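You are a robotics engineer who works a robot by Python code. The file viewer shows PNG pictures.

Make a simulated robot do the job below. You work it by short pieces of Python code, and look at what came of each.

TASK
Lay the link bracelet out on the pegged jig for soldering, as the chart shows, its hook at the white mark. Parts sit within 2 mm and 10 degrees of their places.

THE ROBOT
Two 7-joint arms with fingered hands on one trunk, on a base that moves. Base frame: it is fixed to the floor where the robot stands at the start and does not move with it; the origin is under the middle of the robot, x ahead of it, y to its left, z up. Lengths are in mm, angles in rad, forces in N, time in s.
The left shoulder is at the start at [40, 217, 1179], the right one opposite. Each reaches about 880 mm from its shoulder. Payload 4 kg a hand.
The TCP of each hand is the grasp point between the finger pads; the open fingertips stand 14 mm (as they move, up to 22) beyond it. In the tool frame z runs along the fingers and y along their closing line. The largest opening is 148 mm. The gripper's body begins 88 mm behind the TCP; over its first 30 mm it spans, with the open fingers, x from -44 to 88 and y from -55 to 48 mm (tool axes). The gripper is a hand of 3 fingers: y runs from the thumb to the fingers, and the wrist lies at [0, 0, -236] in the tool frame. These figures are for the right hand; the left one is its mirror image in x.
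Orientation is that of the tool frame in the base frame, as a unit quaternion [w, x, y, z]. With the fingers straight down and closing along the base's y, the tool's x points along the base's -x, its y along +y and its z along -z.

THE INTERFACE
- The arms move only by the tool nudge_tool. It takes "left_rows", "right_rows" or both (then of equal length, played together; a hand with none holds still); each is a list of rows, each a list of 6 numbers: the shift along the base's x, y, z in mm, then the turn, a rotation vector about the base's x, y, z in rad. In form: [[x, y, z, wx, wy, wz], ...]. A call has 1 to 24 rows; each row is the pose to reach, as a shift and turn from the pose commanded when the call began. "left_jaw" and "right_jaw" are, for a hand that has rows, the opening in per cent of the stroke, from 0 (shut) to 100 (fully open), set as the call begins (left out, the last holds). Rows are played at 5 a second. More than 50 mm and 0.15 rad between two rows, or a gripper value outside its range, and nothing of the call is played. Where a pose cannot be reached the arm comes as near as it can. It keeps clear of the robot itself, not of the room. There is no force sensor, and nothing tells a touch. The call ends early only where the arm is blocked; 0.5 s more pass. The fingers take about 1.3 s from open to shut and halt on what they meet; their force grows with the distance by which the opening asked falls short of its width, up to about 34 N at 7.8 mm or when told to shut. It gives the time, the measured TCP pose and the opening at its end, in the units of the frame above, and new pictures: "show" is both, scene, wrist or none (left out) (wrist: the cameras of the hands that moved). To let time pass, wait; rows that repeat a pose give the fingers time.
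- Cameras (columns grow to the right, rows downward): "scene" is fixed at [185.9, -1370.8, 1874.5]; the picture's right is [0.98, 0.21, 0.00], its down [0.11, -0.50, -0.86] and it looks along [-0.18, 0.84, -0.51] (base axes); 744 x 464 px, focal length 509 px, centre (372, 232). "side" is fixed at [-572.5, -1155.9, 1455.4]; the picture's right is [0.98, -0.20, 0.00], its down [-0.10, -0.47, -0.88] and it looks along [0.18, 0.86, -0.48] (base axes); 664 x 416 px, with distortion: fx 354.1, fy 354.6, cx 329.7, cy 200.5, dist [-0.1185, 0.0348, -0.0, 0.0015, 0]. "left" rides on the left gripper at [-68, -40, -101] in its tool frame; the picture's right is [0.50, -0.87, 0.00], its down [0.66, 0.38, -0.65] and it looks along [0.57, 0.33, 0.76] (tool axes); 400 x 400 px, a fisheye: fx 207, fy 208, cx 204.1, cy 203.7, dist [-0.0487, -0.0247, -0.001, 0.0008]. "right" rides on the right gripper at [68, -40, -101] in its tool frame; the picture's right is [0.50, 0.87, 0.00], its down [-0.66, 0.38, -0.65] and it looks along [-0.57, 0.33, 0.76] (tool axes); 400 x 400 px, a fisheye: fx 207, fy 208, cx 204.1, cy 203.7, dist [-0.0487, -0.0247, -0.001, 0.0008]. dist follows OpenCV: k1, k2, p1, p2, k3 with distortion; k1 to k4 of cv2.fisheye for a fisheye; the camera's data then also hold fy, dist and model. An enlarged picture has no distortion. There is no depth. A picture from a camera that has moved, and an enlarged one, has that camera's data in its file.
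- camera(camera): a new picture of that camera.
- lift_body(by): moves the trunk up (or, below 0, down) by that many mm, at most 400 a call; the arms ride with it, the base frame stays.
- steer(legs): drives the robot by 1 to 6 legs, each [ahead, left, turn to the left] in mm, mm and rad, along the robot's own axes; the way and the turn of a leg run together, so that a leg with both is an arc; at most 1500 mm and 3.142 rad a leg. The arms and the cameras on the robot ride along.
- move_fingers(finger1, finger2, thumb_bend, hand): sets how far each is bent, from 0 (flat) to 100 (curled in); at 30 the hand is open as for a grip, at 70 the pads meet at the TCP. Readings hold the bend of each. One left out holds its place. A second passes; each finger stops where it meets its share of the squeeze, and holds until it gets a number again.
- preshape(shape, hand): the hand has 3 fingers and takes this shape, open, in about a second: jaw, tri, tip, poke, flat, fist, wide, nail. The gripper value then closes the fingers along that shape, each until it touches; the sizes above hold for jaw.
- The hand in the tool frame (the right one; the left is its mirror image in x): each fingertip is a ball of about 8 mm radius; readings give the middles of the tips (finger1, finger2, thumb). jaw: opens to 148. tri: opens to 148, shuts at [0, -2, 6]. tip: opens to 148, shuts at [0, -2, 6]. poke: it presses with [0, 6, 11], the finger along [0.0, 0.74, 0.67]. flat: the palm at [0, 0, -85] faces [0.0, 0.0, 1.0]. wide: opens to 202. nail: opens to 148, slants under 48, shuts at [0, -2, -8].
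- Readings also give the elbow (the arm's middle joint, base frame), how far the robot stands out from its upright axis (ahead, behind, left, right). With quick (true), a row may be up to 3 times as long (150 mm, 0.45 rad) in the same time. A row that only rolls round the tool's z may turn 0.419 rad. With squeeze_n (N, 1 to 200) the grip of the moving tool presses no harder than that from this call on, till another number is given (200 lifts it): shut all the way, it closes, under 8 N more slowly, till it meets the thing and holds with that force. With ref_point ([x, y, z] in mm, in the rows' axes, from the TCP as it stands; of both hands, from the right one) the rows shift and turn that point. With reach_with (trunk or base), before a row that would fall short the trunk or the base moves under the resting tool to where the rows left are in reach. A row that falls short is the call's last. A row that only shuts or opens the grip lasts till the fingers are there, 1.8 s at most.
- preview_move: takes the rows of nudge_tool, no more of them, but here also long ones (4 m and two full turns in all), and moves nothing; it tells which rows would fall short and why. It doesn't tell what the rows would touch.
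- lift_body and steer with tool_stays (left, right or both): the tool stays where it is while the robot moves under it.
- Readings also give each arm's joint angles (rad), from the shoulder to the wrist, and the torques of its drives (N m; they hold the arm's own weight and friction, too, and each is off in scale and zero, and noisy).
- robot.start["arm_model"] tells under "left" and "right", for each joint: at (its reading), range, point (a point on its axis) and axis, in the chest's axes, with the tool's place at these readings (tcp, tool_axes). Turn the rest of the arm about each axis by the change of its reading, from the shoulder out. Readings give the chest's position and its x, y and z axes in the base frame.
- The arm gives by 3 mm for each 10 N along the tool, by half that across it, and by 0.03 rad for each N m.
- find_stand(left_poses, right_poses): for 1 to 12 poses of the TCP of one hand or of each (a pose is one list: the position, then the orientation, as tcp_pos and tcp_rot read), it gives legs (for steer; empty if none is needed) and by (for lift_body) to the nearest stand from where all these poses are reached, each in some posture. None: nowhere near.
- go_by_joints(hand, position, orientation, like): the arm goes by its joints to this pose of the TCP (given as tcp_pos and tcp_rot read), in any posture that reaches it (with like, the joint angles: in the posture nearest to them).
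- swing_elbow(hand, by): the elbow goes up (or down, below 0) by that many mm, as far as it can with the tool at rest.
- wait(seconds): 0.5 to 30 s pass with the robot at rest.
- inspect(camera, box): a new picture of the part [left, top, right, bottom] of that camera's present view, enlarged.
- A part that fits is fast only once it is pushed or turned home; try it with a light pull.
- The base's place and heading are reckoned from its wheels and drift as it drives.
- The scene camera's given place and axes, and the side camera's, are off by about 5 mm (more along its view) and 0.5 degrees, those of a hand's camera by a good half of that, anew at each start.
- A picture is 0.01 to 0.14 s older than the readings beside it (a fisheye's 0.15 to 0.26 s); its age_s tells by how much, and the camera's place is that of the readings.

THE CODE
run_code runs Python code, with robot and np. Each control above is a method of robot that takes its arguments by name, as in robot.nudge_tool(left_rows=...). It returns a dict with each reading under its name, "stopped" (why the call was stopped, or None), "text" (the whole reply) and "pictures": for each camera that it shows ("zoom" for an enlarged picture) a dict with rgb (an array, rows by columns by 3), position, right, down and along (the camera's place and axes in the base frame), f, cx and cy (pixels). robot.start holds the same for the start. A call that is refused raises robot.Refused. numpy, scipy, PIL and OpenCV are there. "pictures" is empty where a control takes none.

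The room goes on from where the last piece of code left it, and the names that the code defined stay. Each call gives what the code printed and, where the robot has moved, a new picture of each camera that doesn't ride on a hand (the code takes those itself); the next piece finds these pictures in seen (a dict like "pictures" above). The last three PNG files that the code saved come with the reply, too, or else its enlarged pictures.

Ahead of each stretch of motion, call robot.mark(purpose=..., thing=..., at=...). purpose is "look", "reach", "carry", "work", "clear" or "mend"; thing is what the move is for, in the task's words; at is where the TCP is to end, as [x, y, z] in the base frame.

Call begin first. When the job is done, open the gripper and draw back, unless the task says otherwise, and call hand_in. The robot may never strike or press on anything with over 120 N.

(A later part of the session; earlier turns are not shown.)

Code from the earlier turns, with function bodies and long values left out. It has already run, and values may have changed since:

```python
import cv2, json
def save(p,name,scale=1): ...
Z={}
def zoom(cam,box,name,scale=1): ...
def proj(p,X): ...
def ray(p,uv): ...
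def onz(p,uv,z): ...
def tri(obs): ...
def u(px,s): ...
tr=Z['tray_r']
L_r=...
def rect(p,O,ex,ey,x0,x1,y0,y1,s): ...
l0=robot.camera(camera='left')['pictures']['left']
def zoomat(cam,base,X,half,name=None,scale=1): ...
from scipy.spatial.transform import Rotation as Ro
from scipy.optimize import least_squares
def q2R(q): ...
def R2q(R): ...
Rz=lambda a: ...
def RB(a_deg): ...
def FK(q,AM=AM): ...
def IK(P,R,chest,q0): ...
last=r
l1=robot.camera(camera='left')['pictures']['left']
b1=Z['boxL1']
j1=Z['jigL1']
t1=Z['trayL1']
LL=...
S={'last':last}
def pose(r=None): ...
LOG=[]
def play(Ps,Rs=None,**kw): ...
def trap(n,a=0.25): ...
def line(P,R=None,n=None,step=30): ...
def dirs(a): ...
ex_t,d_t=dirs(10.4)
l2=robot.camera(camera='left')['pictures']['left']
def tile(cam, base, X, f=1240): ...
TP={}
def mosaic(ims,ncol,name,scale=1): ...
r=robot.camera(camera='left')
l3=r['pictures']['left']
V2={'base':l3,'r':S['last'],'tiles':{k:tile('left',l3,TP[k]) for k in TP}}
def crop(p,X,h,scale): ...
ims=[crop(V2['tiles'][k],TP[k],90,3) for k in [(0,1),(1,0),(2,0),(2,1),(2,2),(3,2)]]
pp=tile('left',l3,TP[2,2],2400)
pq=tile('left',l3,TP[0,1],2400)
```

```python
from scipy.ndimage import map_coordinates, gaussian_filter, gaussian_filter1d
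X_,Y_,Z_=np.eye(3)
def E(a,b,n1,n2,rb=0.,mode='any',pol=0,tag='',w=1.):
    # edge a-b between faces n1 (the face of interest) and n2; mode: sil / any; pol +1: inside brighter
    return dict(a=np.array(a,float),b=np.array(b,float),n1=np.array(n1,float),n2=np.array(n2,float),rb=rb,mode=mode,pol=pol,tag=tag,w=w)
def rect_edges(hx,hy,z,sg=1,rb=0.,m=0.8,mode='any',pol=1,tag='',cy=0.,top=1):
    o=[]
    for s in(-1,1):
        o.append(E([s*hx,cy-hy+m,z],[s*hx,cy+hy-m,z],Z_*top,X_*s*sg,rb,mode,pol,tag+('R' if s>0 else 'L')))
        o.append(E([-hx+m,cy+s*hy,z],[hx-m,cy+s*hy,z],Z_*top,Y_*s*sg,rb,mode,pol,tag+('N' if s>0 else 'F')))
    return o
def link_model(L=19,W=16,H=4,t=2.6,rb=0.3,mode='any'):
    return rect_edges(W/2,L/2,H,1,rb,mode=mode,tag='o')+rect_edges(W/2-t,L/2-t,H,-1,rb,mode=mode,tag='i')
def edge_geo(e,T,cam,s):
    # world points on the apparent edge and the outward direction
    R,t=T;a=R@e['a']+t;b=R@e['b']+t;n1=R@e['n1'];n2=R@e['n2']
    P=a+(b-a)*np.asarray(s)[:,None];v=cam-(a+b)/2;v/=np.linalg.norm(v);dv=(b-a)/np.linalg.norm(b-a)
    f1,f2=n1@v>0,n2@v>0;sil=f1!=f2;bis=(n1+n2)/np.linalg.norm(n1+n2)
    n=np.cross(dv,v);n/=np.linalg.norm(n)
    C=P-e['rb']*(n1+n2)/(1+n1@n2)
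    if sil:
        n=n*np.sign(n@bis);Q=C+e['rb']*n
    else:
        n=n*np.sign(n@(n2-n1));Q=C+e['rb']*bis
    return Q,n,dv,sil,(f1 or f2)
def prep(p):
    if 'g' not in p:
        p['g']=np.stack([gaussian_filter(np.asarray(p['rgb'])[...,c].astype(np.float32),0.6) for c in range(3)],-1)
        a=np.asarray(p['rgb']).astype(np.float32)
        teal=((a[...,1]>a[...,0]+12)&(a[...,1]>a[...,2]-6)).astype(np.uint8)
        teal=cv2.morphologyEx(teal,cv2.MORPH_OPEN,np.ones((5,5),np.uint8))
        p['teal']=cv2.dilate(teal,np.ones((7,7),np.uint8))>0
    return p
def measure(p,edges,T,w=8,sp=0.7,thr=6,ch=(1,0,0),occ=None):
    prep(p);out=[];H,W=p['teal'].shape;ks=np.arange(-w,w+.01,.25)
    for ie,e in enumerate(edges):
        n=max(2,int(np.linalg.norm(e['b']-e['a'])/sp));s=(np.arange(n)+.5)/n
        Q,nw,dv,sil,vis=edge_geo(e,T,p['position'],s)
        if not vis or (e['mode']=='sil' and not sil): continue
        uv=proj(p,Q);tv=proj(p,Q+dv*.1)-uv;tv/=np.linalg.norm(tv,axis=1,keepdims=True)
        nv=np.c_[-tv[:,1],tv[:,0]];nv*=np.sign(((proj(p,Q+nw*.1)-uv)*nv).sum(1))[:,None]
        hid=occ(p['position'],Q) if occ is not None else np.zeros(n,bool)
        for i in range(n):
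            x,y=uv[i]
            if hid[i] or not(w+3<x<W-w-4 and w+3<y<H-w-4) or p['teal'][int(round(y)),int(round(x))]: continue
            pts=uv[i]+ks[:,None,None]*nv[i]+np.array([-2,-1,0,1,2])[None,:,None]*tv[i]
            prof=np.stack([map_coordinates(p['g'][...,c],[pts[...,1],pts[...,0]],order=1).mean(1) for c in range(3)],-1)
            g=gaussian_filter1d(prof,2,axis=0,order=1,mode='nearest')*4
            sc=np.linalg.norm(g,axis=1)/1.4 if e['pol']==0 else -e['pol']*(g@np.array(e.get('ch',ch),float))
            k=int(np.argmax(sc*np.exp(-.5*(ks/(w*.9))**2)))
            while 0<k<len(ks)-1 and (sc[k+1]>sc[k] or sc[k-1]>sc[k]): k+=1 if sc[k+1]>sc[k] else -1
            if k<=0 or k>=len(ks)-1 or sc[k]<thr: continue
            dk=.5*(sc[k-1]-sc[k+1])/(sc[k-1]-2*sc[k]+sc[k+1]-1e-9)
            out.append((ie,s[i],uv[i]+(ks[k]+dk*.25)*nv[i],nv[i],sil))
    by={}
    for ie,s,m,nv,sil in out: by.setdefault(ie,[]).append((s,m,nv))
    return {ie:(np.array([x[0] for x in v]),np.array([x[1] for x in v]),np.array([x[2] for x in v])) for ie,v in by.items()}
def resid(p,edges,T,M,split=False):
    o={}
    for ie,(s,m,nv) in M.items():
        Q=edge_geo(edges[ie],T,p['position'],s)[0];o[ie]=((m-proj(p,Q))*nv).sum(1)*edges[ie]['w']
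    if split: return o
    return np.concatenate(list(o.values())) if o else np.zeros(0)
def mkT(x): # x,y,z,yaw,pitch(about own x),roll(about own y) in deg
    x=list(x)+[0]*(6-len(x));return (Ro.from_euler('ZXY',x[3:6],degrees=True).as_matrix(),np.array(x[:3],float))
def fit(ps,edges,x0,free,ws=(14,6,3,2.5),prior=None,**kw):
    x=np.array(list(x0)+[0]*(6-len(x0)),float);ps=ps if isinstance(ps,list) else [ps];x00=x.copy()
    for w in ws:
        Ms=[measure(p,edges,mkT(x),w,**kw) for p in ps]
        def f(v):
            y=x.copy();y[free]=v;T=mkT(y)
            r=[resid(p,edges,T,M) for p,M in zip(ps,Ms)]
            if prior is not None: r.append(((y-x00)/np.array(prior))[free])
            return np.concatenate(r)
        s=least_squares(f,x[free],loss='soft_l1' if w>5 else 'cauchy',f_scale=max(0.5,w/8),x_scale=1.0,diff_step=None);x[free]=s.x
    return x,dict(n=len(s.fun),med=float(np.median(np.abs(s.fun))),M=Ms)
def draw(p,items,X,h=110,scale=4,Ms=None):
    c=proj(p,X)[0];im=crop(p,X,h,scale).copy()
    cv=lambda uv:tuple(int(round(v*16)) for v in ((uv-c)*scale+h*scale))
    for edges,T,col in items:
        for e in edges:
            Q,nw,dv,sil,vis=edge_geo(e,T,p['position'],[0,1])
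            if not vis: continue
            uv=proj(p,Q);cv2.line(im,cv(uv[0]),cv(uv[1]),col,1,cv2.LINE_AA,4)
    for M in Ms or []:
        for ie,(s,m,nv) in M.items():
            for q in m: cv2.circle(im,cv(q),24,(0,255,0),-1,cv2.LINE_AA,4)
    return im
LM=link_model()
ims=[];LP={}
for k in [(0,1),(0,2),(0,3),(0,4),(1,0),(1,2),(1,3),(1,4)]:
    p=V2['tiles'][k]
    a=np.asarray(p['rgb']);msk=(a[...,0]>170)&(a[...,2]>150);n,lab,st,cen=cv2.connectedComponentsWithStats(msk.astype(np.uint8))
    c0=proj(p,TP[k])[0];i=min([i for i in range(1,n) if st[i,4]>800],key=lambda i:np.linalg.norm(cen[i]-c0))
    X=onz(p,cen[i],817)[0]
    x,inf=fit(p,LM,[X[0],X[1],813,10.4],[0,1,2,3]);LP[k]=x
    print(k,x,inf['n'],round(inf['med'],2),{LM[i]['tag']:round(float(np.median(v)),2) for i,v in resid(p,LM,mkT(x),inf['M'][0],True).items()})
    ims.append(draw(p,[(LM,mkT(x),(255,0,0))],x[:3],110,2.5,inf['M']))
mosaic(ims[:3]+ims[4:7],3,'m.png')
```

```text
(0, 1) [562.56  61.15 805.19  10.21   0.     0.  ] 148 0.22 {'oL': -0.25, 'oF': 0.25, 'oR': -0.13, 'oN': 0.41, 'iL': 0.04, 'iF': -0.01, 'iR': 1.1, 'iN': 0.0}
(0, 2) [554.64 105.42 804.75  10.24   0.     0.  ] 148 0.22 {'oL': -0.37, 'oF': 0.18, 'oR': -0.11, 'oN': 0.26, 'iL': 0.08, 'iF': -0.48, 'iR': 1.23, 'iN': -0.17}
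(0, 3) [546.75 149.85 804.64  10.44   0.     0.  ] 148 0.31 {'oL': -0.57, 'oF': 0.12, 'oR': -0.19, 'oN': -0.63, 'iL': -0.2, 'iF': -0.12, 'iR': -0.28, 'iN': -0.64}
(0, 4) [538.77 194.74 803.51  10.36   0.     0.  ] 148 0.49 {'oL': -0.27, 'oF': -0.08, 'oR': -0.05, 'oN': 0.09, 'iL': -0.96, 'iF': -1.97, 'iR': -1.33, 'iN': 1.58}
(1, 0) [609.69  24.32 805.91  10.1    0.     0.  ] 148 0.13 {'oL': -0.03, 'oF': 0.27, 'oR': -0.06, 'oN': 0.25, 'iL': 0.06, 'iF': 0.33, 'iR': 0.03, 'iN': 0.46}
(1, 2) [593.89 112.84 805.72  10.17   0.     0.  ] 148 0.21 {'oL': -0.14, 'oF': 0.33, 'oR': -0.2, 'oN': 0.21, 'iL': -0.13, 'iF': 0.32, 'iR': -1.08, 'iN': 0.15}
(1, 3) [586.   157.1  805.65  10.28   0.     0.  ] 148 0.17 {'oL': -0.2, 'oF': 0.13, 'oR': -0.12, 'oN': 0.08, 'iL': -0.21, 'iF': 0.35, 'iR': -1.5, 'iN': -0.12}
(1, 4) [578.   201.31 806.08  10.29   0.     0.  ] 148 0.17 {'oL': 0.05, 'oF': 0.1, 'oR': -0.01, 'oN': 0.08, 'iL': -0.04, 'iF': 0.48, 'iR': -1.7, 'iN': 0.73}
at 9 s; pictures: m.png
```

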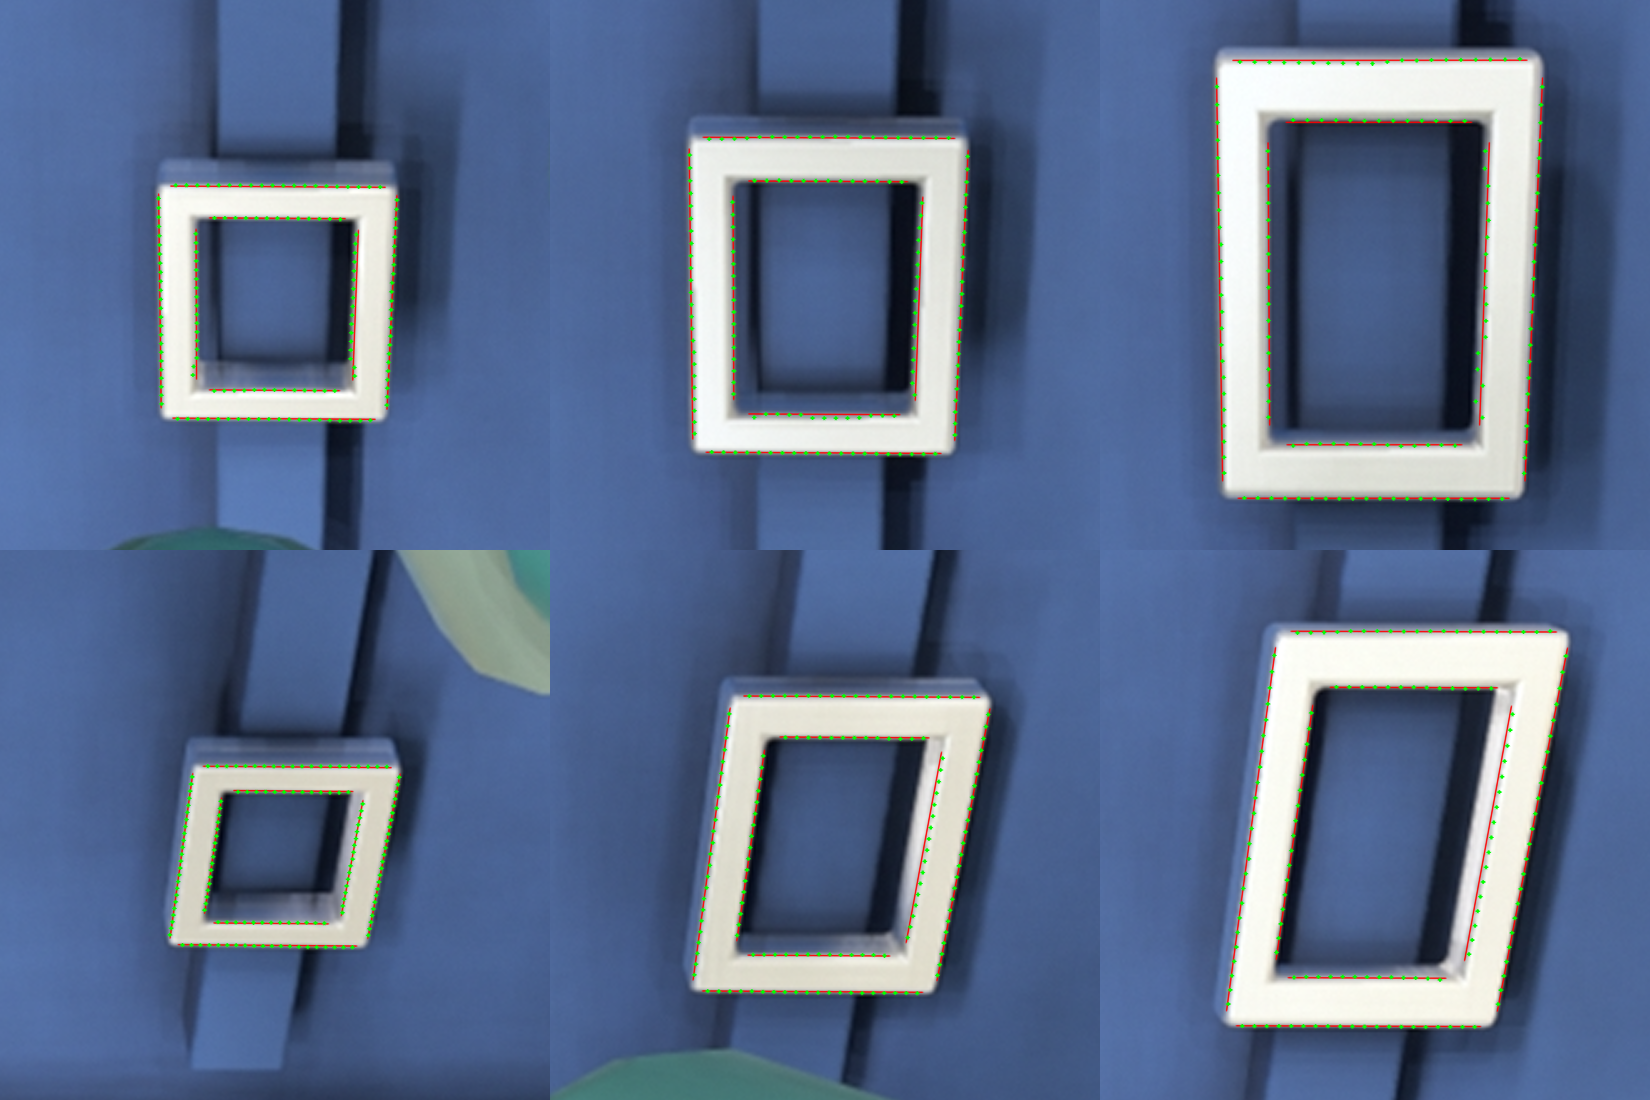

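```python
def ball_outline(p,C,r=8):
    v=C-p['position'];D=np.linalg.norm(v);v=v/D;a=np.cross(v,p['down']);a/=np.linalg.norm(a);b=np.cross(v,a)
    th=np.linspace(0,2*np.pi,90);rr=r*np.sqrt(1-(r/D)**2)
    return proj(p,C-v*r*r/D+rr*(np.cos(th)[:,None]*a+np.sin(th)[:,None]*b))
def tips_world(r):
    P,R=pose(r);return P+np.array(r['left_fingertips'])@R.T
def over(p,r,scale=2.5,off=np.zeros(3)):
    im=cv2.resize(np.asarray(p['rgb']),None,fx=scale,fy=scale,interpolation=cv2.INTER_CUBIC)
    for C in tips_world(r):
        uv=(ball_outline(p,C+off)+.5)*scale-.5;cv2.polylines(im,[(uv*16).astype(np.int32)],True,(255,0,0),1,cv2.LINE_AA,4)
    return im
P,R=pose();print((l3['position']-P)@R,[l3[k]@R for k in('right','down','along')])
mosaic([over(Z['tips3'],S['last'],2.2),over(Z['tips'],LOG[0][2],2.2)],2,'m.png')
mosaic([over(Z['tip2'],robot.start,2),over(l0,robot.start,2)],2,'m2.png')
```

```text
[ -69.69  -39.68 -100.05] [array([ 0.5 , -0.87,  0.  ]), array([ 0.66,  0.38, -0.65]), array([0.56, 0.33, 0.76])]
at 9 s; pictures: m.png, m2.png
```

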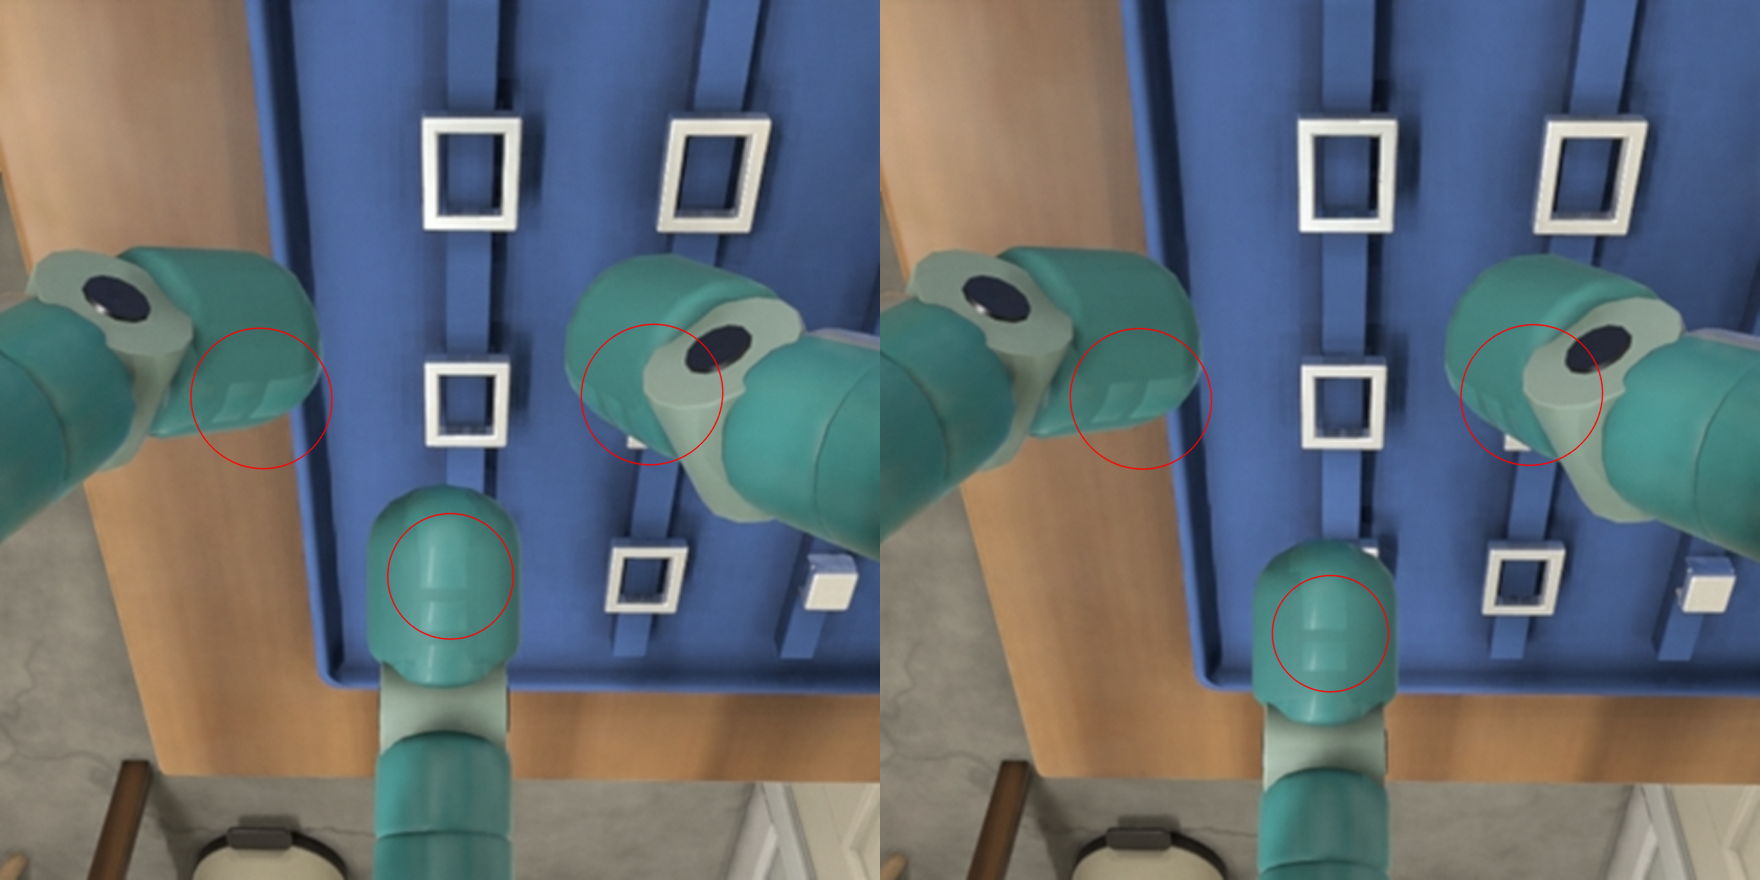

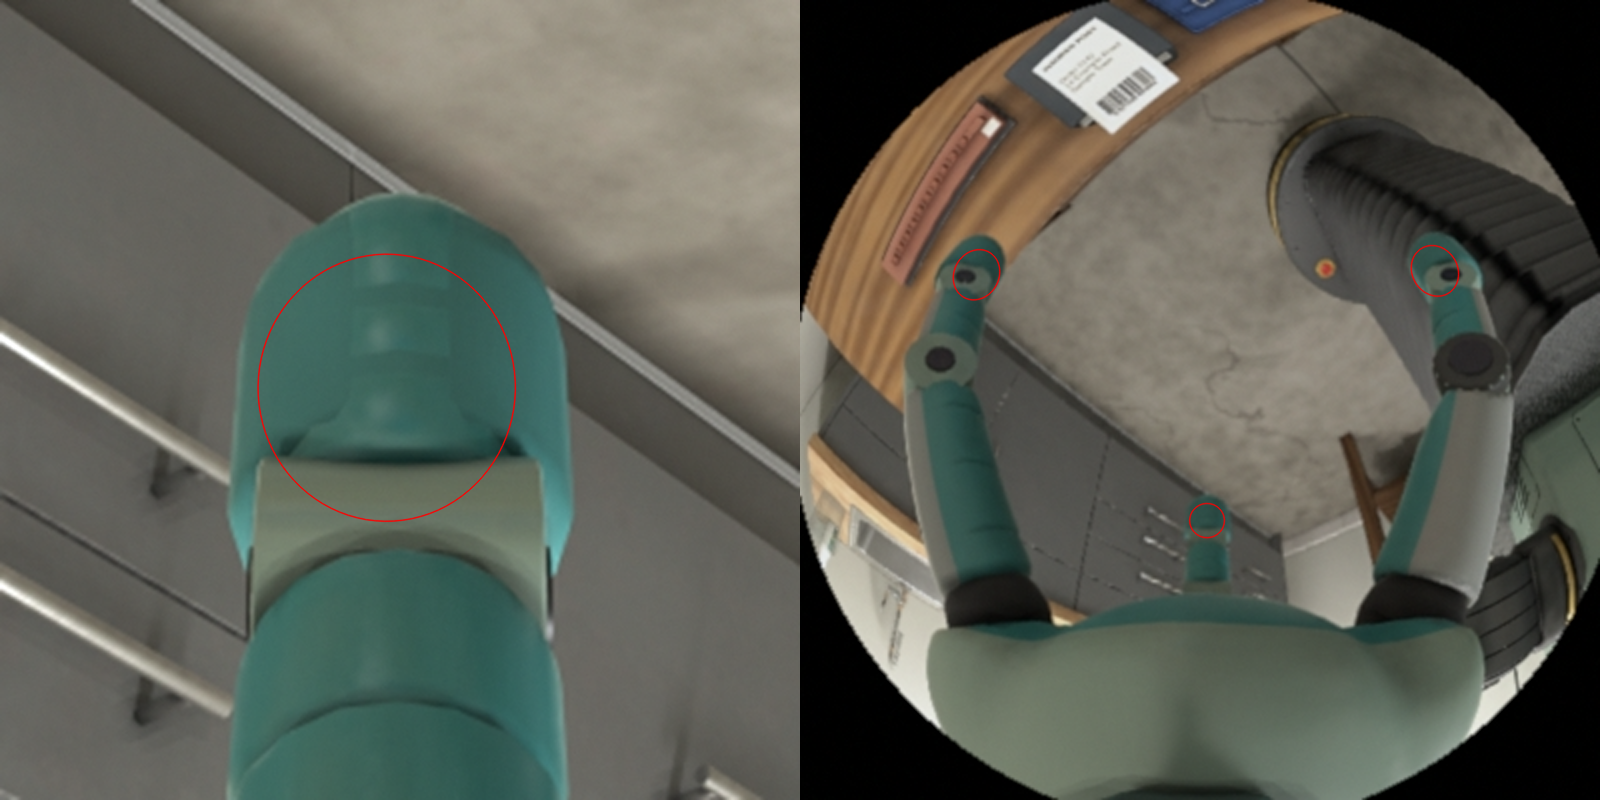

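```python
for p,r in((l0,robot.start),(l1,last),(l2,LOG[0][2]),(l3,S['last'])):
    P,R=pose(r);print((p['position']-P)@R,np.round(np.array([p[k]@R for k in('right','down','along')]),4).tolist())
TW=tips_world(S['last'])
FT=[tile('left',l3,TW[0]-l3['down']*6-l3['right']*4,1300),tile('left',l3,TW[1]-l3['down']*1,1300),tile('left',l3,TW[2]-l3['down']*5+l3['right']*4,1300)]
mosaic(FT,3,'m.png',1.6)
r0=robot.camera(camera='right')['pictures']['right'];save(r0,'r.png',2)
```

```text
[ -67.6  -40.3 -101.3] [[0.5002, -0.8659, -0.0015], [0.6554, 0.3797, -0.6529], [0.566, 0.3256, 0.7574]]
[ -66.39  -39.57 -100.81] [[0.5001, -0.8659, 0.0015], [0.6574, 0.3786, -0.6515], [0.5635, 0.3268, 0.7586]]
[-69.69 -39.68 -99.95] [[0.501, -0.8653, 0.0], [0.6555, 0.3794, -0.6529], [0.5651, 0.3271, 0.7574]]
[ -69.69  -39.68 -100.05] [[0.5012, -0.8653, 0.0003], [0.6555, 0.3795, -0.6529], [0.5649, 0.3274, 0.7575]]
at 9 s; pictures: m.png, r.png
```

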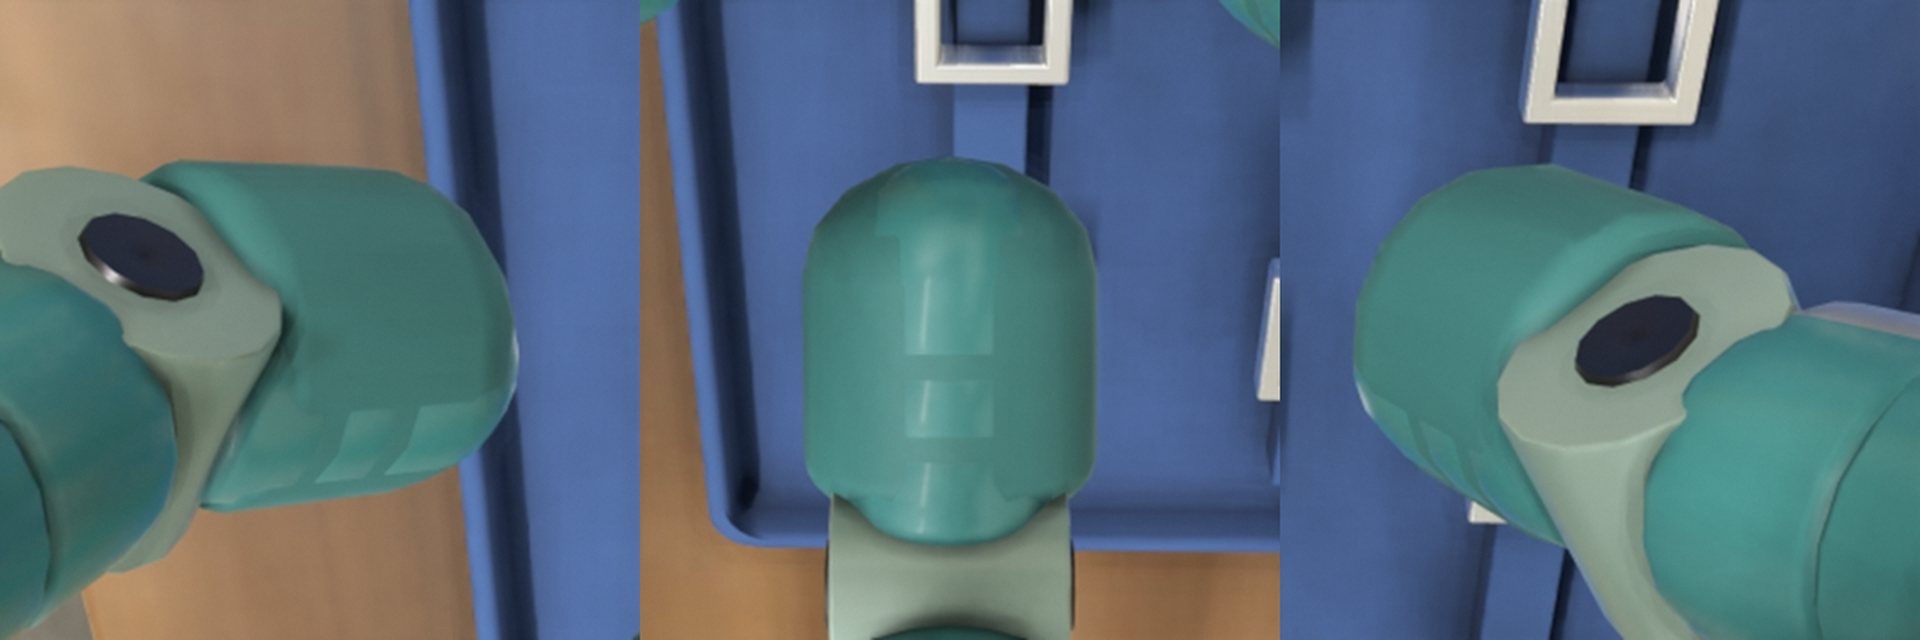

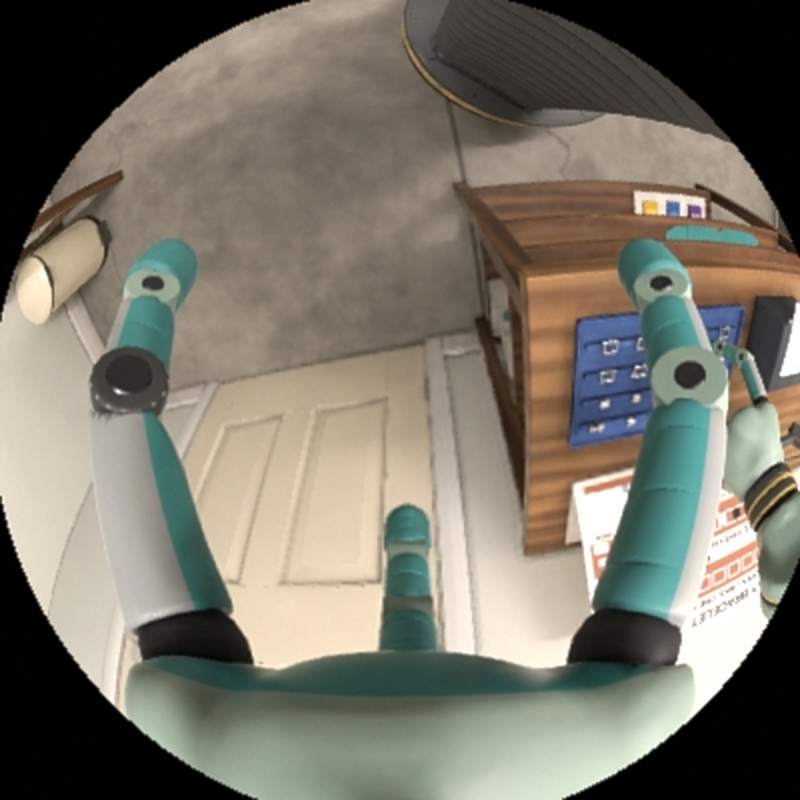

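```python
AX=np.array([[0.5,-0.866,0],[0.6563,0.3789,-0.6525],[0.5651,0.3262,0.7578]]);U,_,Vt=np.linalg.svd(AX);AX=U@Vt  # rows: right,down,along in tool
C0=np.array([-68.,-40,-101])
def camframe(p): return dict(p,position=np.zeros(3),right=X_,down=Y_,along=Z_)
def sil_planes(p,seed,angs,up=4):
    a=cv2.resize(np.asarray(p['rgb']),None,fx=up,fy=up,interpolation=cv2.INTER_CUBIC).astype(np.float32)
    sc=np.minimum(a[...,1]-a[...,0]-12,a[...,1]-a[...,2]+12)
    m=(sc>0).astype(np.uint8);m=cv2.morphologyEx(m,cv2.MORPH_OPEN,np.ones((5,5),np.uint8))
    yy,xx=np.nonzero(m);pts=(np.c_[xx,yy]+.5)/up-.5
    pts=pts[np.linalg.norm(pts-seed[:2],axis=1)<seed[2]]
    q=camframe(p);D=ray(q,pts);c=ray(q,seed[:2])[0]
    e1=X_-c*(c@X_);e1/=np.linalg.norm(e1);e2=np.cross(c,e1)
    xy=np.c_[D@e1,D@e2]/(D@c)[:,None];out=[]
    for an in np.radians(angs):
        h=np.max(xy@[np.cos(an),np.sin(an)]);n=e1*np.cos(an)+e2*np.sin(an)-h*c;out.append(n/np.linalg.norm(n))
    return np.array(out)
RAD=[np.array([-.866,.5,0]),np.array([.866,.5,0]),np.array([0,-1.,0])]
obs=[(FT[0],0,(230,200,125),np.arange(-75,66,10),S['last']),(FT[1],1,(195,190,125),np.arange(-175,-4,10),S['last']),(FT[2],2,(140,200,115),np.arange(130,281,10),S['last']),
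 (Z['tips'],1,(202,280,45),np.arange(-175,-4,10),LOG[0][2]),(Z['tip2'],1,(200,180,110),np.arange(-175,-4,10),robot.start),
 (l1,0,(88,133,19),np.arange(-130,11,20),robot.start),(l1,2,(320,132,19),np.arange(170,311,20),robot.start),(l0,2,(320,132,19),np.arange(170,311,20),robot.start)]
PL=[(sil_planes(p,np.array(sd,float),an),j,np.array(r['left_fingertips'][j]),1 if p['f']>400 else .6) for p,j,sd,an,r in obs]
def f(v,split=False):
    c=C0+v[:3];A=Ro.from_rotvec(np.radians(v[3:6])).as_matrix()@AX;a,b=v[6:8];o=[]
    for N,j,tip,w in PL:
        n=N@A;lat=np.cross(RAD[j],Z_);nl=n@lat
        o.append(w*(n@(tip-c)+np.sqrt(a*a*nl**2+b*b*(1-nl**2))))
    if split: return o
    return np.r_[np.concatenate(o)/0.6,v[:3]/4,v[3:6]/.25,(v[6]-10)/.5,(v[7]-8)/.5]
s=least_squares(f,np.r_[np.zeros(6),10,8]);print(s.x,np.sqrt(np.diag(np.linalg.inv(s.jac.T@s.jac))))
for o in f(s.x,True):print(o)
```

```text
[ 2.31  1.33 -0.47  0.37  0.1  -0.22  9.93  8.04] [0.4  0.48 0.53 0.16 0.2  0.14 0.13 0.14]
[-1.72 -1.35 -0.91 -0.71 -0.29  0.07  0.24  0.33  0.17  0.17  0.24  0.22  0.37  0.52  0.82]
[0.69 0.95 0.97 1.14 1.26 1.31 1.43 1.35 1.44 1.4  1.24 1.12 0.94 0.86 0.6  0.37 0.3  0.04]
[-0.56 -0.6  -0.85 -0.8  -0.61 -0.35 -0.27 -0.06 -0.1  -0.03 -0.29 -0.41 -0.72 -0.96 -1.37 -1.89]
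[ 0.57  0.62  0.44  0.46  0.49  0.4   0.5   0.36  0.36  0.25  0.24 -0.06 -0.25 -0.3  -0.27 -0.2   0.01  0.1 ]
[-0.24 -0.05 -0.07 -0.18 -0.29 -0.4  -0.51 -0.85 -0.94 -0.89 -0.69 -0.3  -0.11  0.05  0.1   0.21  0.21 -0.01]
[-0.81 -0.25  0.01  0.15  0.13 -0.07 -0.34 -0.59]
[-1.03 -0.68 -0.16  0.21  0.31  0.19 -0.23 -1.28]
[-1.12 -0.62 -0.13  0.22  0.3   0.13 -0.38 -1.3 ]
at 9 s; pictures: none, as the robot has not moved
```

```python
obs=[(FT[0],0,(230,200,125),np.arange(-85,78,8),S['last'],0),(FT[1],1,(195,190,125),np.arange(-178,0,8),S['last'],1),(FT[2],2,(140,200,115),np.arange(125,290,8),S['last'],2),
 (Z['tips'],1,(202,280,45),np.arange(-178,0,8),LOG[0][2],0),(Z['tip2'],1,(200,180,110),np.arange(-178,0,8),robot.start,3),
 (l1,0,(88,133,19),np.arange(-130,11,20),robot.start,3),(l1,2,(320,132,19),np.arange(170,311,20),robot.start,3),(l0,2,(320,132,19),np.arange(170,311,20),robot.start,3)]
PL=[(sil_planes(p,np.array(sd,float),an),j,np.array(r['left_fingertips'][j]),1 if p['f']>400 else .6,k) for p,j,sd,an,r,k in obs]
def supp(n,j,phi,sh):
    a,b,c,s0,q=sh;ph=np.radians(phi);ax=Z_*np.cos(ph)-RAD[j]*np.sin(ph);lat=np.cross(RAD[j],Z_);th=np.cross(ax,lat)
    nz=n@ax;rr=np.hypot(a*(n@lat),b*(n@th))
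    return s0*nz+(rr**q+np.abs(c*nz)**q)**(1/q)*(nz>0)+rr*(nz<=0)-8*nz*(nz<0)
def f(v,split=False):
    c=C0+v[:3];A=Ro.from_rotvec(np.radians(v[3:6])).as_matrix()@AX;sh=v[6:11];o=[]
    for i,(N,j,tip,w,k) in enumerate(PL):
        n=N@A;o.append(w*(n@(tip+v[15+3*j:18+3*j]-c)+supp(n,j,v[11+k],sh)))
    if split: return o
    return np.r_[np.concatenate(o)/0.4,v[:3]/4,v[3:6]/.25,(sh[:4]-[10,8,8,0])/[1,1,4,4],(sh[4]-1.6)/.5,(sh[2]+sh[3]-8)/1.,(v[11:15]-[55,70,30,5])/12,v[15:]/.3]
s=least_squares(f,np.r_[np.zeros(6),10,8,8,0,1.6,55,70,30,5,np.zeros(9)]);print(s.x,'\n',np.sqrt(np.diag(np.linalg.inv(s.jac.T@s.jac))))
for o in f(s.x,True):print(o)
HE=s.x.copy()
```

```text
[ 1.12  1.75 -1.93  0.58 -0.21 -0.05  9.82  9.73  7.82 -1.28  1.92 76.08 55.98 33.44  0.7   0.14 -0.23 -0.07  0.41  0.1  -0.15 -0.56  0.12  0.23] 
 [ 0.49  0.52  0.72  0.17  0.19  0.15  0.13  0.17  0.73  0.82  0.16  3.66 11.53  3.83  4.69  0.26  0.23  0.28  0.25  0.21  0.28  0.23  0.25  0.28]
[ 0.81  0.09 -0.55 -0.41 -0.25 -0.23 -0.07  0.15  0.09  0.11  0.   -0.27 -0.34 -0.4  -0.36 -0.32 -0.17  0.04  0.21  0.52  0.59]
[0.02 0.15 0.18 0.14 0.21 0.33 0.25 0.3  0.3  0.21 0.3  0.24 0.36 0.26 0.3  0.27 0.28 0.37 0.22 0.14 0.17 0.16 0.04]
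[ 0.01  0.16  0.08 -0.14 -0.18 -0.14 -0.13 -0.04 -0.13 -0.09 -0.07 -0.13 -0.03 -0.17 -0.16 -0.12 -0.2  -0.12 -0.22 -0.43 -0.12]
[ 0.05  0.04 -0.06 -0.18 -0.15 -0.04 -0.14 -0.11  0.01 -0.08  0.03 -0.08 -0.07 -0.11 -0.34 -0.45 -0.57 -0.51 -0.48 -0.39 -0.22  0.05  0.08]
[-0.59 -0.15 -0.04  0.02  0.01  0.08 -0.01  0.08 -0.03 -0.25 -0.34 -0.35 -0.25 -0.14  0.11  0.26  0.22  0.3   0.18  0.18  0.09 -0.06 -0.35]
[0.32 0.07 0.19 0.3  0.42 0.54 0.65 0.69]
[-0.02 -0.01  0.13  0.22  0.24  0.23  0.04 -0.07]
[-0.12  0.05  0.16  0.23  0.23  0.16 -0.12 -0.09]
at 9 s; pictures: none, as the robot has not moved
```

```python
def dark_center(p,seed,rad):
    up=4;a=cv2.resize(np.asarray(p['rgb']),None,fx=up,fy=up,interpolation=cv2.INTER_CUBIC).astype(np.float32)
    m=(a[...,1]<85)&(a[...,1]-a[...,0]<20);yy,xx=np.nonzero(m);pts=(np.c_[xx,yy]+.5)/up-.5
    pts=pts[np.linalg.norm(pts-seed,axis=1)<rad];h=cv2.convexHull(pts.astype(np.float32));mm=cv2.moments(h);return np.array([mm['m10'],mm['m01']])/mm['m00']
HB={('now',0,'d'):(FT[0],(88,160),45),('now',2,'d'):(FT[2],(223,213),45),('now',0,'m'):(l3,(103,182),10),('now',2,'m'):(l3,(306,181),6),
    ('open',0,'d'):(l1,(82,138),6),('open',2,'d'):(l1,(325,137),6),('open',0,'m'):(l1,(70,180),10)}
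HO={}
for k,(p,sd,rd) in HB.items():
    uv=dark_center(p,np.array(sd,float),rd);HO[k]=ray(camframe(p),uv)[0];print(k,uv)
del HO[('now',2,'m')]
def hub_rz(k,c,A,h):
    j=k[1];n=HO[k]@A;lat=np.cross(RAD[j],Z_);lat*=np.sign(lat@C0);t=(h-c@lat)/(n@lat);X=c+t*n;return np.array([X@RAD[j],X[2]])
def supp(n,j,phi,sh):
    a,b,c,s0,q,t0=sh;ph=np.radians(phi);ax=Z_*np.cos(ph)-RAD[j]*np.sin(ph);lat=np.cross(RAD[j],Z_);th=-RAD[j]*np.cos(ph)-Z_*np.sin(ph)
    nz=n@ax;rr=np.hypot(a*(n@lat),b*(n@th))
    return s0*nz+t0*(n@th)+(rr**q+np.abs(c*nz)**q)**(1/q)*(nz>0)+rr*(nz<=0)-8*nz*(nz<0)
tipsR={'now':np.array(S['last']['left_fingertips']),'open':np.array(robot.start['left_fingertips'])}
def f(v,split=False,flush=.3):
    c=C0+v[:3];A=Ro.from_rotvec(np.radians(v[3:6])).as_matrix()@AX;sh=v[6:12];ph=v[12:17];dt=v[17:26].reshape(3,3);h,l3_=v[26:28];o=[]
    for i,(N,j,tip,w,k) in enumerate(PL):
        n=N@A;kk=4 if (k==3 and j==2) else k;o.append(w*(n@(tip+dt[j]-c)+supp(n,j,ph[kk],sh)))
    hb=[]
    for (cfg,j),kk in ((('now',0),0),(('now',2),2),(('open',0),3),(('open',2),4)):
        t=tipsR[cfg][j]+dt[j];a=np.radians(ph[kk]);hb.append(hub_rz((cfg,j,'d'),c,A,h)-np.array([t@RAD[j]+l3_*np.sin(a),t[2]-l3_*np.cos(a)]))
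    L2=[np.linalg.norm(hub_rz((cfg,0,'m'),c,A,v[28])-hub_rz((cfg,0,'d'),c,A,h)) for cfg in('now','open')]
    if split: return o,hb,L2
    return np.r_[np.concatenate(o)/0.5,np.concatenate(hb)/.25,(L2[0]-L2[1])/.4,v[:3]/4,v[3:6]/.25,(sh[:4]-[10,8,8,0])/[1,1,4,4],(sh[4]-1.6)/.5,(sh[2]+sh[3]-8)/flush,(sh[1]+sh[5]-8)/flush,(ph-[55,70,30,5,5])/15,(ph[1]-ph[0]-13)/3,v[17:26]/.25,(h-9)/.7,(l3_-15)/5,(v[28]-h-1.5)/1]
for fl in (.2,2):
    s=least_squares(f,np.r_[np.zeros(6),10,9,8,0,1.8,-1,55,70,30,5,5,np.zeros(9),9,15,10],kwargs=dict(flush=fl));print(s.x,'\n',np.sqrt(np.diag(np.linalg.inv(s.jac.T@s.jac))),s.cost)
    o,hb,L2=f(s.x,True);print([round(float(np.std(x)),2) for x in o],[round(float(np.mean(x)),2) for x in o],np.array(hb),L2)
    if fl==.2: HE=s.x.copy()
```

```text
('now', 0, 'd') [ 88.6  160.35]
('now', 2, 'd') [222.33 212.52]
('now', 0, 'm') [102.69 181.63]
('now', 2, 'm') [306. 181.]
('open', 0, 'd') [ 81.94 137.82]
('open', 2, 'd') [324.87 136.13]
('open', 0, 'm') [ 71.13 180.28]
[ -0.26   0.37  -3.53   0.57  -0.13  -0.25  10.08  10.29   7.82  -0.16   1.97  -2.25  44.9   49.6   24.6  -10.4   -8.36  -0.37  -0.2    0.18   0.6   -0.
  -0.16  -0.16   0.11  -0.01   9.17  22.64  10.23] 
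 [0.46 0.48 0.66 0.16 0.18 0.12 0.16 0.23 0.95 0.97 0.19 0.28 1.56 2.99 1.03 1.18 1.24 0.21 0.18 0.22 0.21 0.18 0.23 0.19 0.2  0.22 0.52 0.76 1.09] 47.75256969558423
[0.21, 0.22, 0.13, 0.23, 0.22, 0.09, 0.23, 0.24] [-0.01, 0.42, -0.11, -0.18, -0.14, 0.27, 0.05, 0.02] [[-0.03  0.09]
 [ 0.16 -0.34]
 [-0.01 -0.16]
 [ 0.    0.43]] [np.float64(33.69673146604709), np.float64(34.212813027899415)]
[  0.67   1.03  -3.35   0.44  -0.15  -0.25  10.05  10.23   8.65  -2.07   1.75  -1.66  45.09  52.29  23.78 -11.04  -9.49  -0.14  -0.34   0.07   0.35  -0.09
  -0.07  -0.17   0.23   0.02   8.47  22.46   9.54] 
 [0.55 0.52 0.71 0.17 0.19 0.12 0.17 0.24 1.36 1.46 0.16 0.36 1.6  3.1  1.04 1.27 1.35 0.22 0.19 0.23 0.22 0.19 0.23 0.18 0.21 0.23 0.59 0.8  1.12] 41.468586647748786
[0.2, 0.2, 0.12, 0.27, 0.21, 0.1, 0.24, 0.25] [-0.06, 0.39, -0.14, -0.28, -0.04, 0.32, 0.08, 0.05] [[-0.1   0.11]
 [ 0.12 -0.2 ]
 [-0.05 -0.24]
 [-0.02  0.31]] [np.float64(33.69511331372998), np.float64(34.203785884130525)]
at 9 s; pictures: none, as the robot has not moved
```

```python
CAL=dict(c=C0+HE[:3],A=Ro.from_rotvec(np.radians(HE[3:6])).as_matrix()@AX)
def fix(p):
    if 'raw' not in p: p['raw']=(p['position'].copy(),np.array([p['right'],p['down'],p['along']]))
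    pos,M=p['raw'];U,_,Vt=np.linalg.svd(M);M=U@Vt
    Rt=M.T@AX;tcp=pos-Rt@C0
    p['tcp']=tcp;p['Rt']=Rt;p['position']=tcp+Rt@CAL['c'];p['right'],p['down'],p['along']=CAL['A']@Rt.T
    return p
for p in list(V2['tiles'].values())+[l3,l2,l1,t1,j1,b1]: fix(p)
LMs=[e for e in link_model() if e['tag'] not in('iL','iR')]+[e for e in link_model(mode='sil') if e['tag'] in('iL','iR')]
for k in list(LP):
    x0=LP[k].copy();x0[2]+=3.5
    p=V2['tiles'][k];a=np.asarray(p['rgb']);msk=(a[...,0]>170)&(a[...,2]>150);n,lab,st,cen=cv2.connectedComponentsWithStats(msk.astype(np.uint8))
    i=min([i for i in range(1,n) if st[i,4]>800],key=lambda i:np.linalg.norm(cen[i]-200));X=onz(p,cen[i],813)[0]
    x,inf=fit(p,LMs,[X[0],X[1],809,10.4],[0,1,2,3]);LP[k]=x;print(k,x[:4],inf['n'],round(inf['med'],2))
print(l3['tcp'],S['P'],pose()[0])
def gridfit(ps,keys,x0,edges=LMs,ws=(6,3,2.5),free=None):
    x=np.array(x0,float);free=list(range(len(x))) if free is None else free
    def Tk(x,k):
        R,t=mkT(x[:6]);return R,t+R@np.array([k[0]*x[6],k[1]*x[7],0])
    for w in ws:
        Ms=[measure(p,edges,Tk(x,k),w) for p,k in zip(ps,keys)]
        def f(v):
            y=x.copy();y[free]=v;return np.concatenate([resid(p,edges,Tk(y,k),M) for p,k,M in zip(ps,keys,Ms)])
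        s=least_squares(f,x[free],loss='cauchy',f_scale=max(.5,w/6));x[free]=s.x
    return x,float(np.median(np.abs(s.fun))),len(s.fun)
ks=list(LP);o=LP[0,2][:3]-2*45*d_t
G,md,n=gridfit([V2['tiles'][k] for k in ks],ks,[*o,10.3,0,0,40,45],ws=(12,6,3,2.5));print(G,md,n)
```

```text
(0, 1) [562.98  59.94 810.58  10.04] 114 0.31
(0, 2) [555.19 103.99 809.56  10.06] 114 0.31
(0, 3) [547.46 148.16 808.21  10.53] 114 0.37
(0, 4) [539.57 193.15 805.58  10.18] 114 0.44
(1, 0) [609.95  22.98 811.67  10.13] 131 0.19
(1, 2) [594.4  111.21 810.38  10.15] 131 0.17
(1, 3) [586.62 155.41 809.8   10.24] 131 0.15
(1, 4) [578.78 199.63 809.49  10.28] 131 0.17
[552.32  95.4  885.5 ] [556.38  94.95 885.  ] [553.8  94.4 886.4]
[570.94  15.17 810.5   10.04  -0.63  -0.32  40.04  45.07] 0.22735579976236495 980
at 9 s; pictures: none, as the robot has not moved
```

```python
f_he=f
Rtray=mkT(G[:6])[0];Rlev=mkT([0,0,0,G[3]])[0]
corr=Rlev@Rtray.T   # world rotation to apply to the camera
Rt=l3['Rt'];Anew=(corr@(CAL['A']@Rt.T).T).T@Rt
om=np.degrees(Ro.from_matrix(Anew@AX.T).as_rotvec());print('camera-frame rot',om, 'in tool',om@AX)
def f2(v):
    A=Ro.from_rotvec(np.radians(v[3:6])).as_matrix()@AX
    dw=np.degrees(Ro.from_matrix(A.T@Anew).as_rotvec())
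    return np.r_[f_he(v,flush=.25),dw[:2]/0.06]
s=least_squares(f2,HE);print(s.x,'\n',np.sqrt(np.diag(np.linalg.inv(s.jac.T@s.jac))),s.cost);HE=s.x.copy()
CAL=dict(c=C0+HE[:3],A=Ro.from_rotvec(np.radians(HE[3:6])).as_matrix()@AX)
for p in list(V2['tiles'].values())+[l3,l2,l1,t1,j1,b1]: fix(p)
G,md,n=gridfit([V2['tiles'][k] for k in ks],ks,[*G[:4],0,0,40,45],ws=(20,12,6,3,2.5));print(G,md,n)
```

```text
camera-frame rot [-0.07  0.11 -0.04] in tool [ 0.01  0.09 -0.1 ]
[ 0.66  0.14 -5.03  0.    0.13 -0.1  10.1  10.43  7.71 -0.26  1.93 -2.35 45.13 49.25 24.75 -9.25 -7.26 -0.36 -0.14  0.03  0.52 -0.03  0.06 -0.11  0.02 -0.07
  8.79 22.74  9.81] 
 [0.4  0.3  0.55 0.06 0.07 0.07 0.17 0.23 0.98 1.01 0.19 0.29 1.57 3.   1.02 1.2  1.25 0.21 0.18 0.22 0.21 0.18 0.23 0.18 0.2  0.22 0.51 0.75 1.08] 54.37618545527954
[570.33  16.17 810.41   9.98  -0.07  -0.03  40.04  45.07] 0.2273574418953357 980
at 9 s; pictures: none, as the robot has not moved
```

```python
def cam():
    p=fix(robot.camera(camera='left')['pictures']['left']);return p
def ltile(base,X,f=1490):
    raw=dict(base)
    return fix(tile('left',base,X,f))
ex_t,d_t=dirs(G[3])
def slot(i,k,G=G): 
    R,t=mkT(G[:6]);return t+R@np.array([i*G[6],k*G[7],0])
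S['off']=l3['tcp']-S['P']   # where the hand really is minus the command
S['Roff']=l3['Rt']@S['R'].T
print(S['off'],np.degrees(Ro.from_matrix(S['Roff']).as_rotvec()))
want=slot(0,0)-9.3*d_t+[0,0,3.2+6+22]
robot.mark(purpose='reach',thing='first link on the tray',at=[float(v) for v in want-[0,0,22]])
Ps,Rs=line(want-S['off'],S['Roff'].T@RB(G[3]),7)
r=play(Ps+Ps[-1:],Rs+Rs[-1:],squeeze_n=200)
for k in ('left_bend','left_fingertips','left_finger_gap'):print(k,r[k])
l4=cam();print(l4['tcp']-want,np.degrees(Ro.from_matrix(l4['Rt']@RB(G[3]).T).as_rotvec()));save(l4,'l.png',2)
```

```text
[-4.06  0.45  0.5 ] [ 0.01  0.37 -0.02]
t 11.4 stopped None tcp [575.3   6.3 842.4] err [-0.69 -0.26  1.3 ] rot err deg [ 0.22  0.02 -0.16]
left_bend [60.0, 100.0, 36.0]
left_fingertips [[-21.9, 12.8, 6.1], [-17.8, -11.1, -45.3], [0.3, -26.2, 6.4]]
left_finger_gap 29.6
[ 1.95  0.75 -0.42] [ 0.15 -0.4  -0.04]
at 11 s; pictures: scene, side, l.png
```

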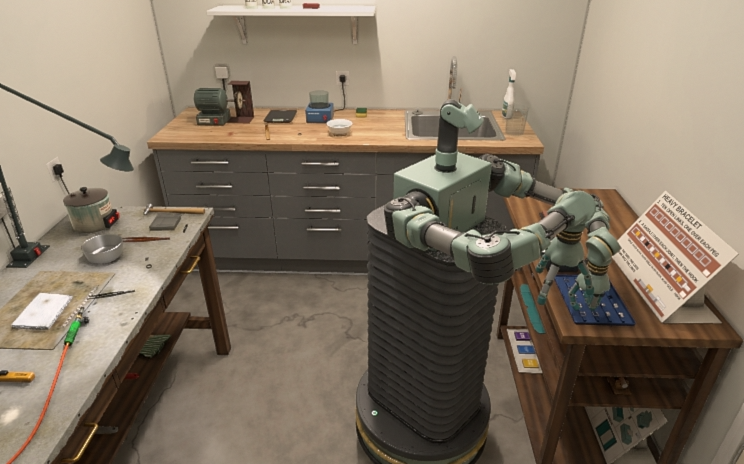

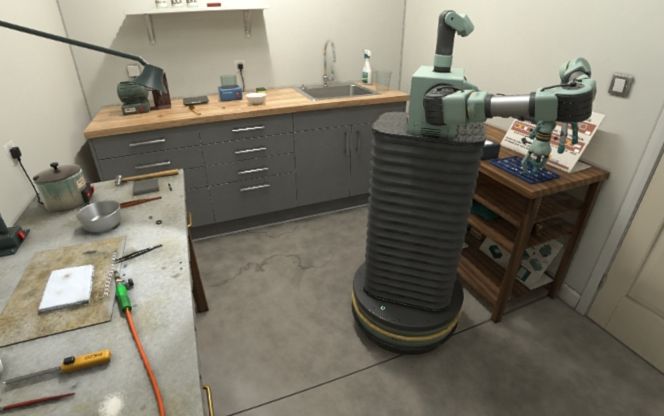

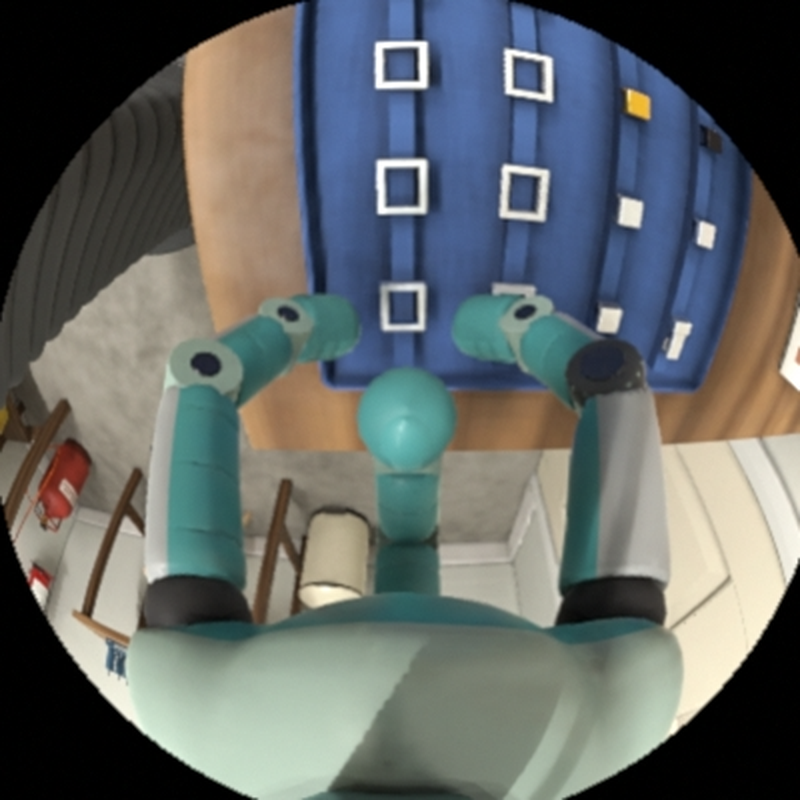

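```python
ks4=[(0,0),(0,1),(0,2),(1,1),(1,2)]
T4=[ltile(l4,slot(*k)+[0,0,4],1400) for k in ks4]
G4,md,n=gridfit(T4,ks4,G,ws=(25,12,6,3,2.5),free=[0,1,2,3,4,5]);print(G4,md,n,G4-G)
def tipsW(p,r=None): return p['tcp']+(np.array((r or S['last'])['left_fingertips'])+HE[17:26].reshape(3,3))@p['Rt'].T
def overl(p,r=None,scale=2.5,items=()):
    im=cv2.resize(np.asarray(p['rgb']),None,fx=scale,fy=scale,interpolation=cv2.INTER_CUBIC)
    for C in tipsW(p,r):
        uv=(ball_outline(p,C)+.5)*scale-.5;cv2.polylines(im,[(uv*16).astype(np.int32)],True,(255,0,0),1,cv2.LINE_AA,4)
    for edges,T,col in items:
        for e in edges:
            Q,nw,dv,sil,vis=edge_geo(e,T,p['position'],[0,1])
            if vis: uv=((proj(p,Q)+.5)*scale-.5)*16;cv2.line(im,tuple(int(v) for v in uv[0]),tuple(int(v) for v in uv[1]),col,1,cv2.LINE_AA,4)
    return im
tw=tipsW(l4);pm=(tw[0]+tw[2])/2
pz=ltile(l4,pm,640);save({'rgb':overl(pz)},'m.png')
print('pinch mid',pm,'link',slot(0,0,G4))
r0=robot.camera(camera='right')['pictures']['right'];rz=tile('right',r0,pm-[0,0,8],1490);save(rz,'rz.png',2.5)
```

```text
[571.4   17.39 809.53  10.04  -0.31  -0.81  40.04  45.07] 0.32484442337770364 563 [ 1.07  1.22 -0.88  0.06 -0.24 -0.78  0.    0.  ]
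pinch mid [572.03  20.57 834.97] link [571.4   17.39 809.53]
at 11 s; pictures: m.png, rz.png
```

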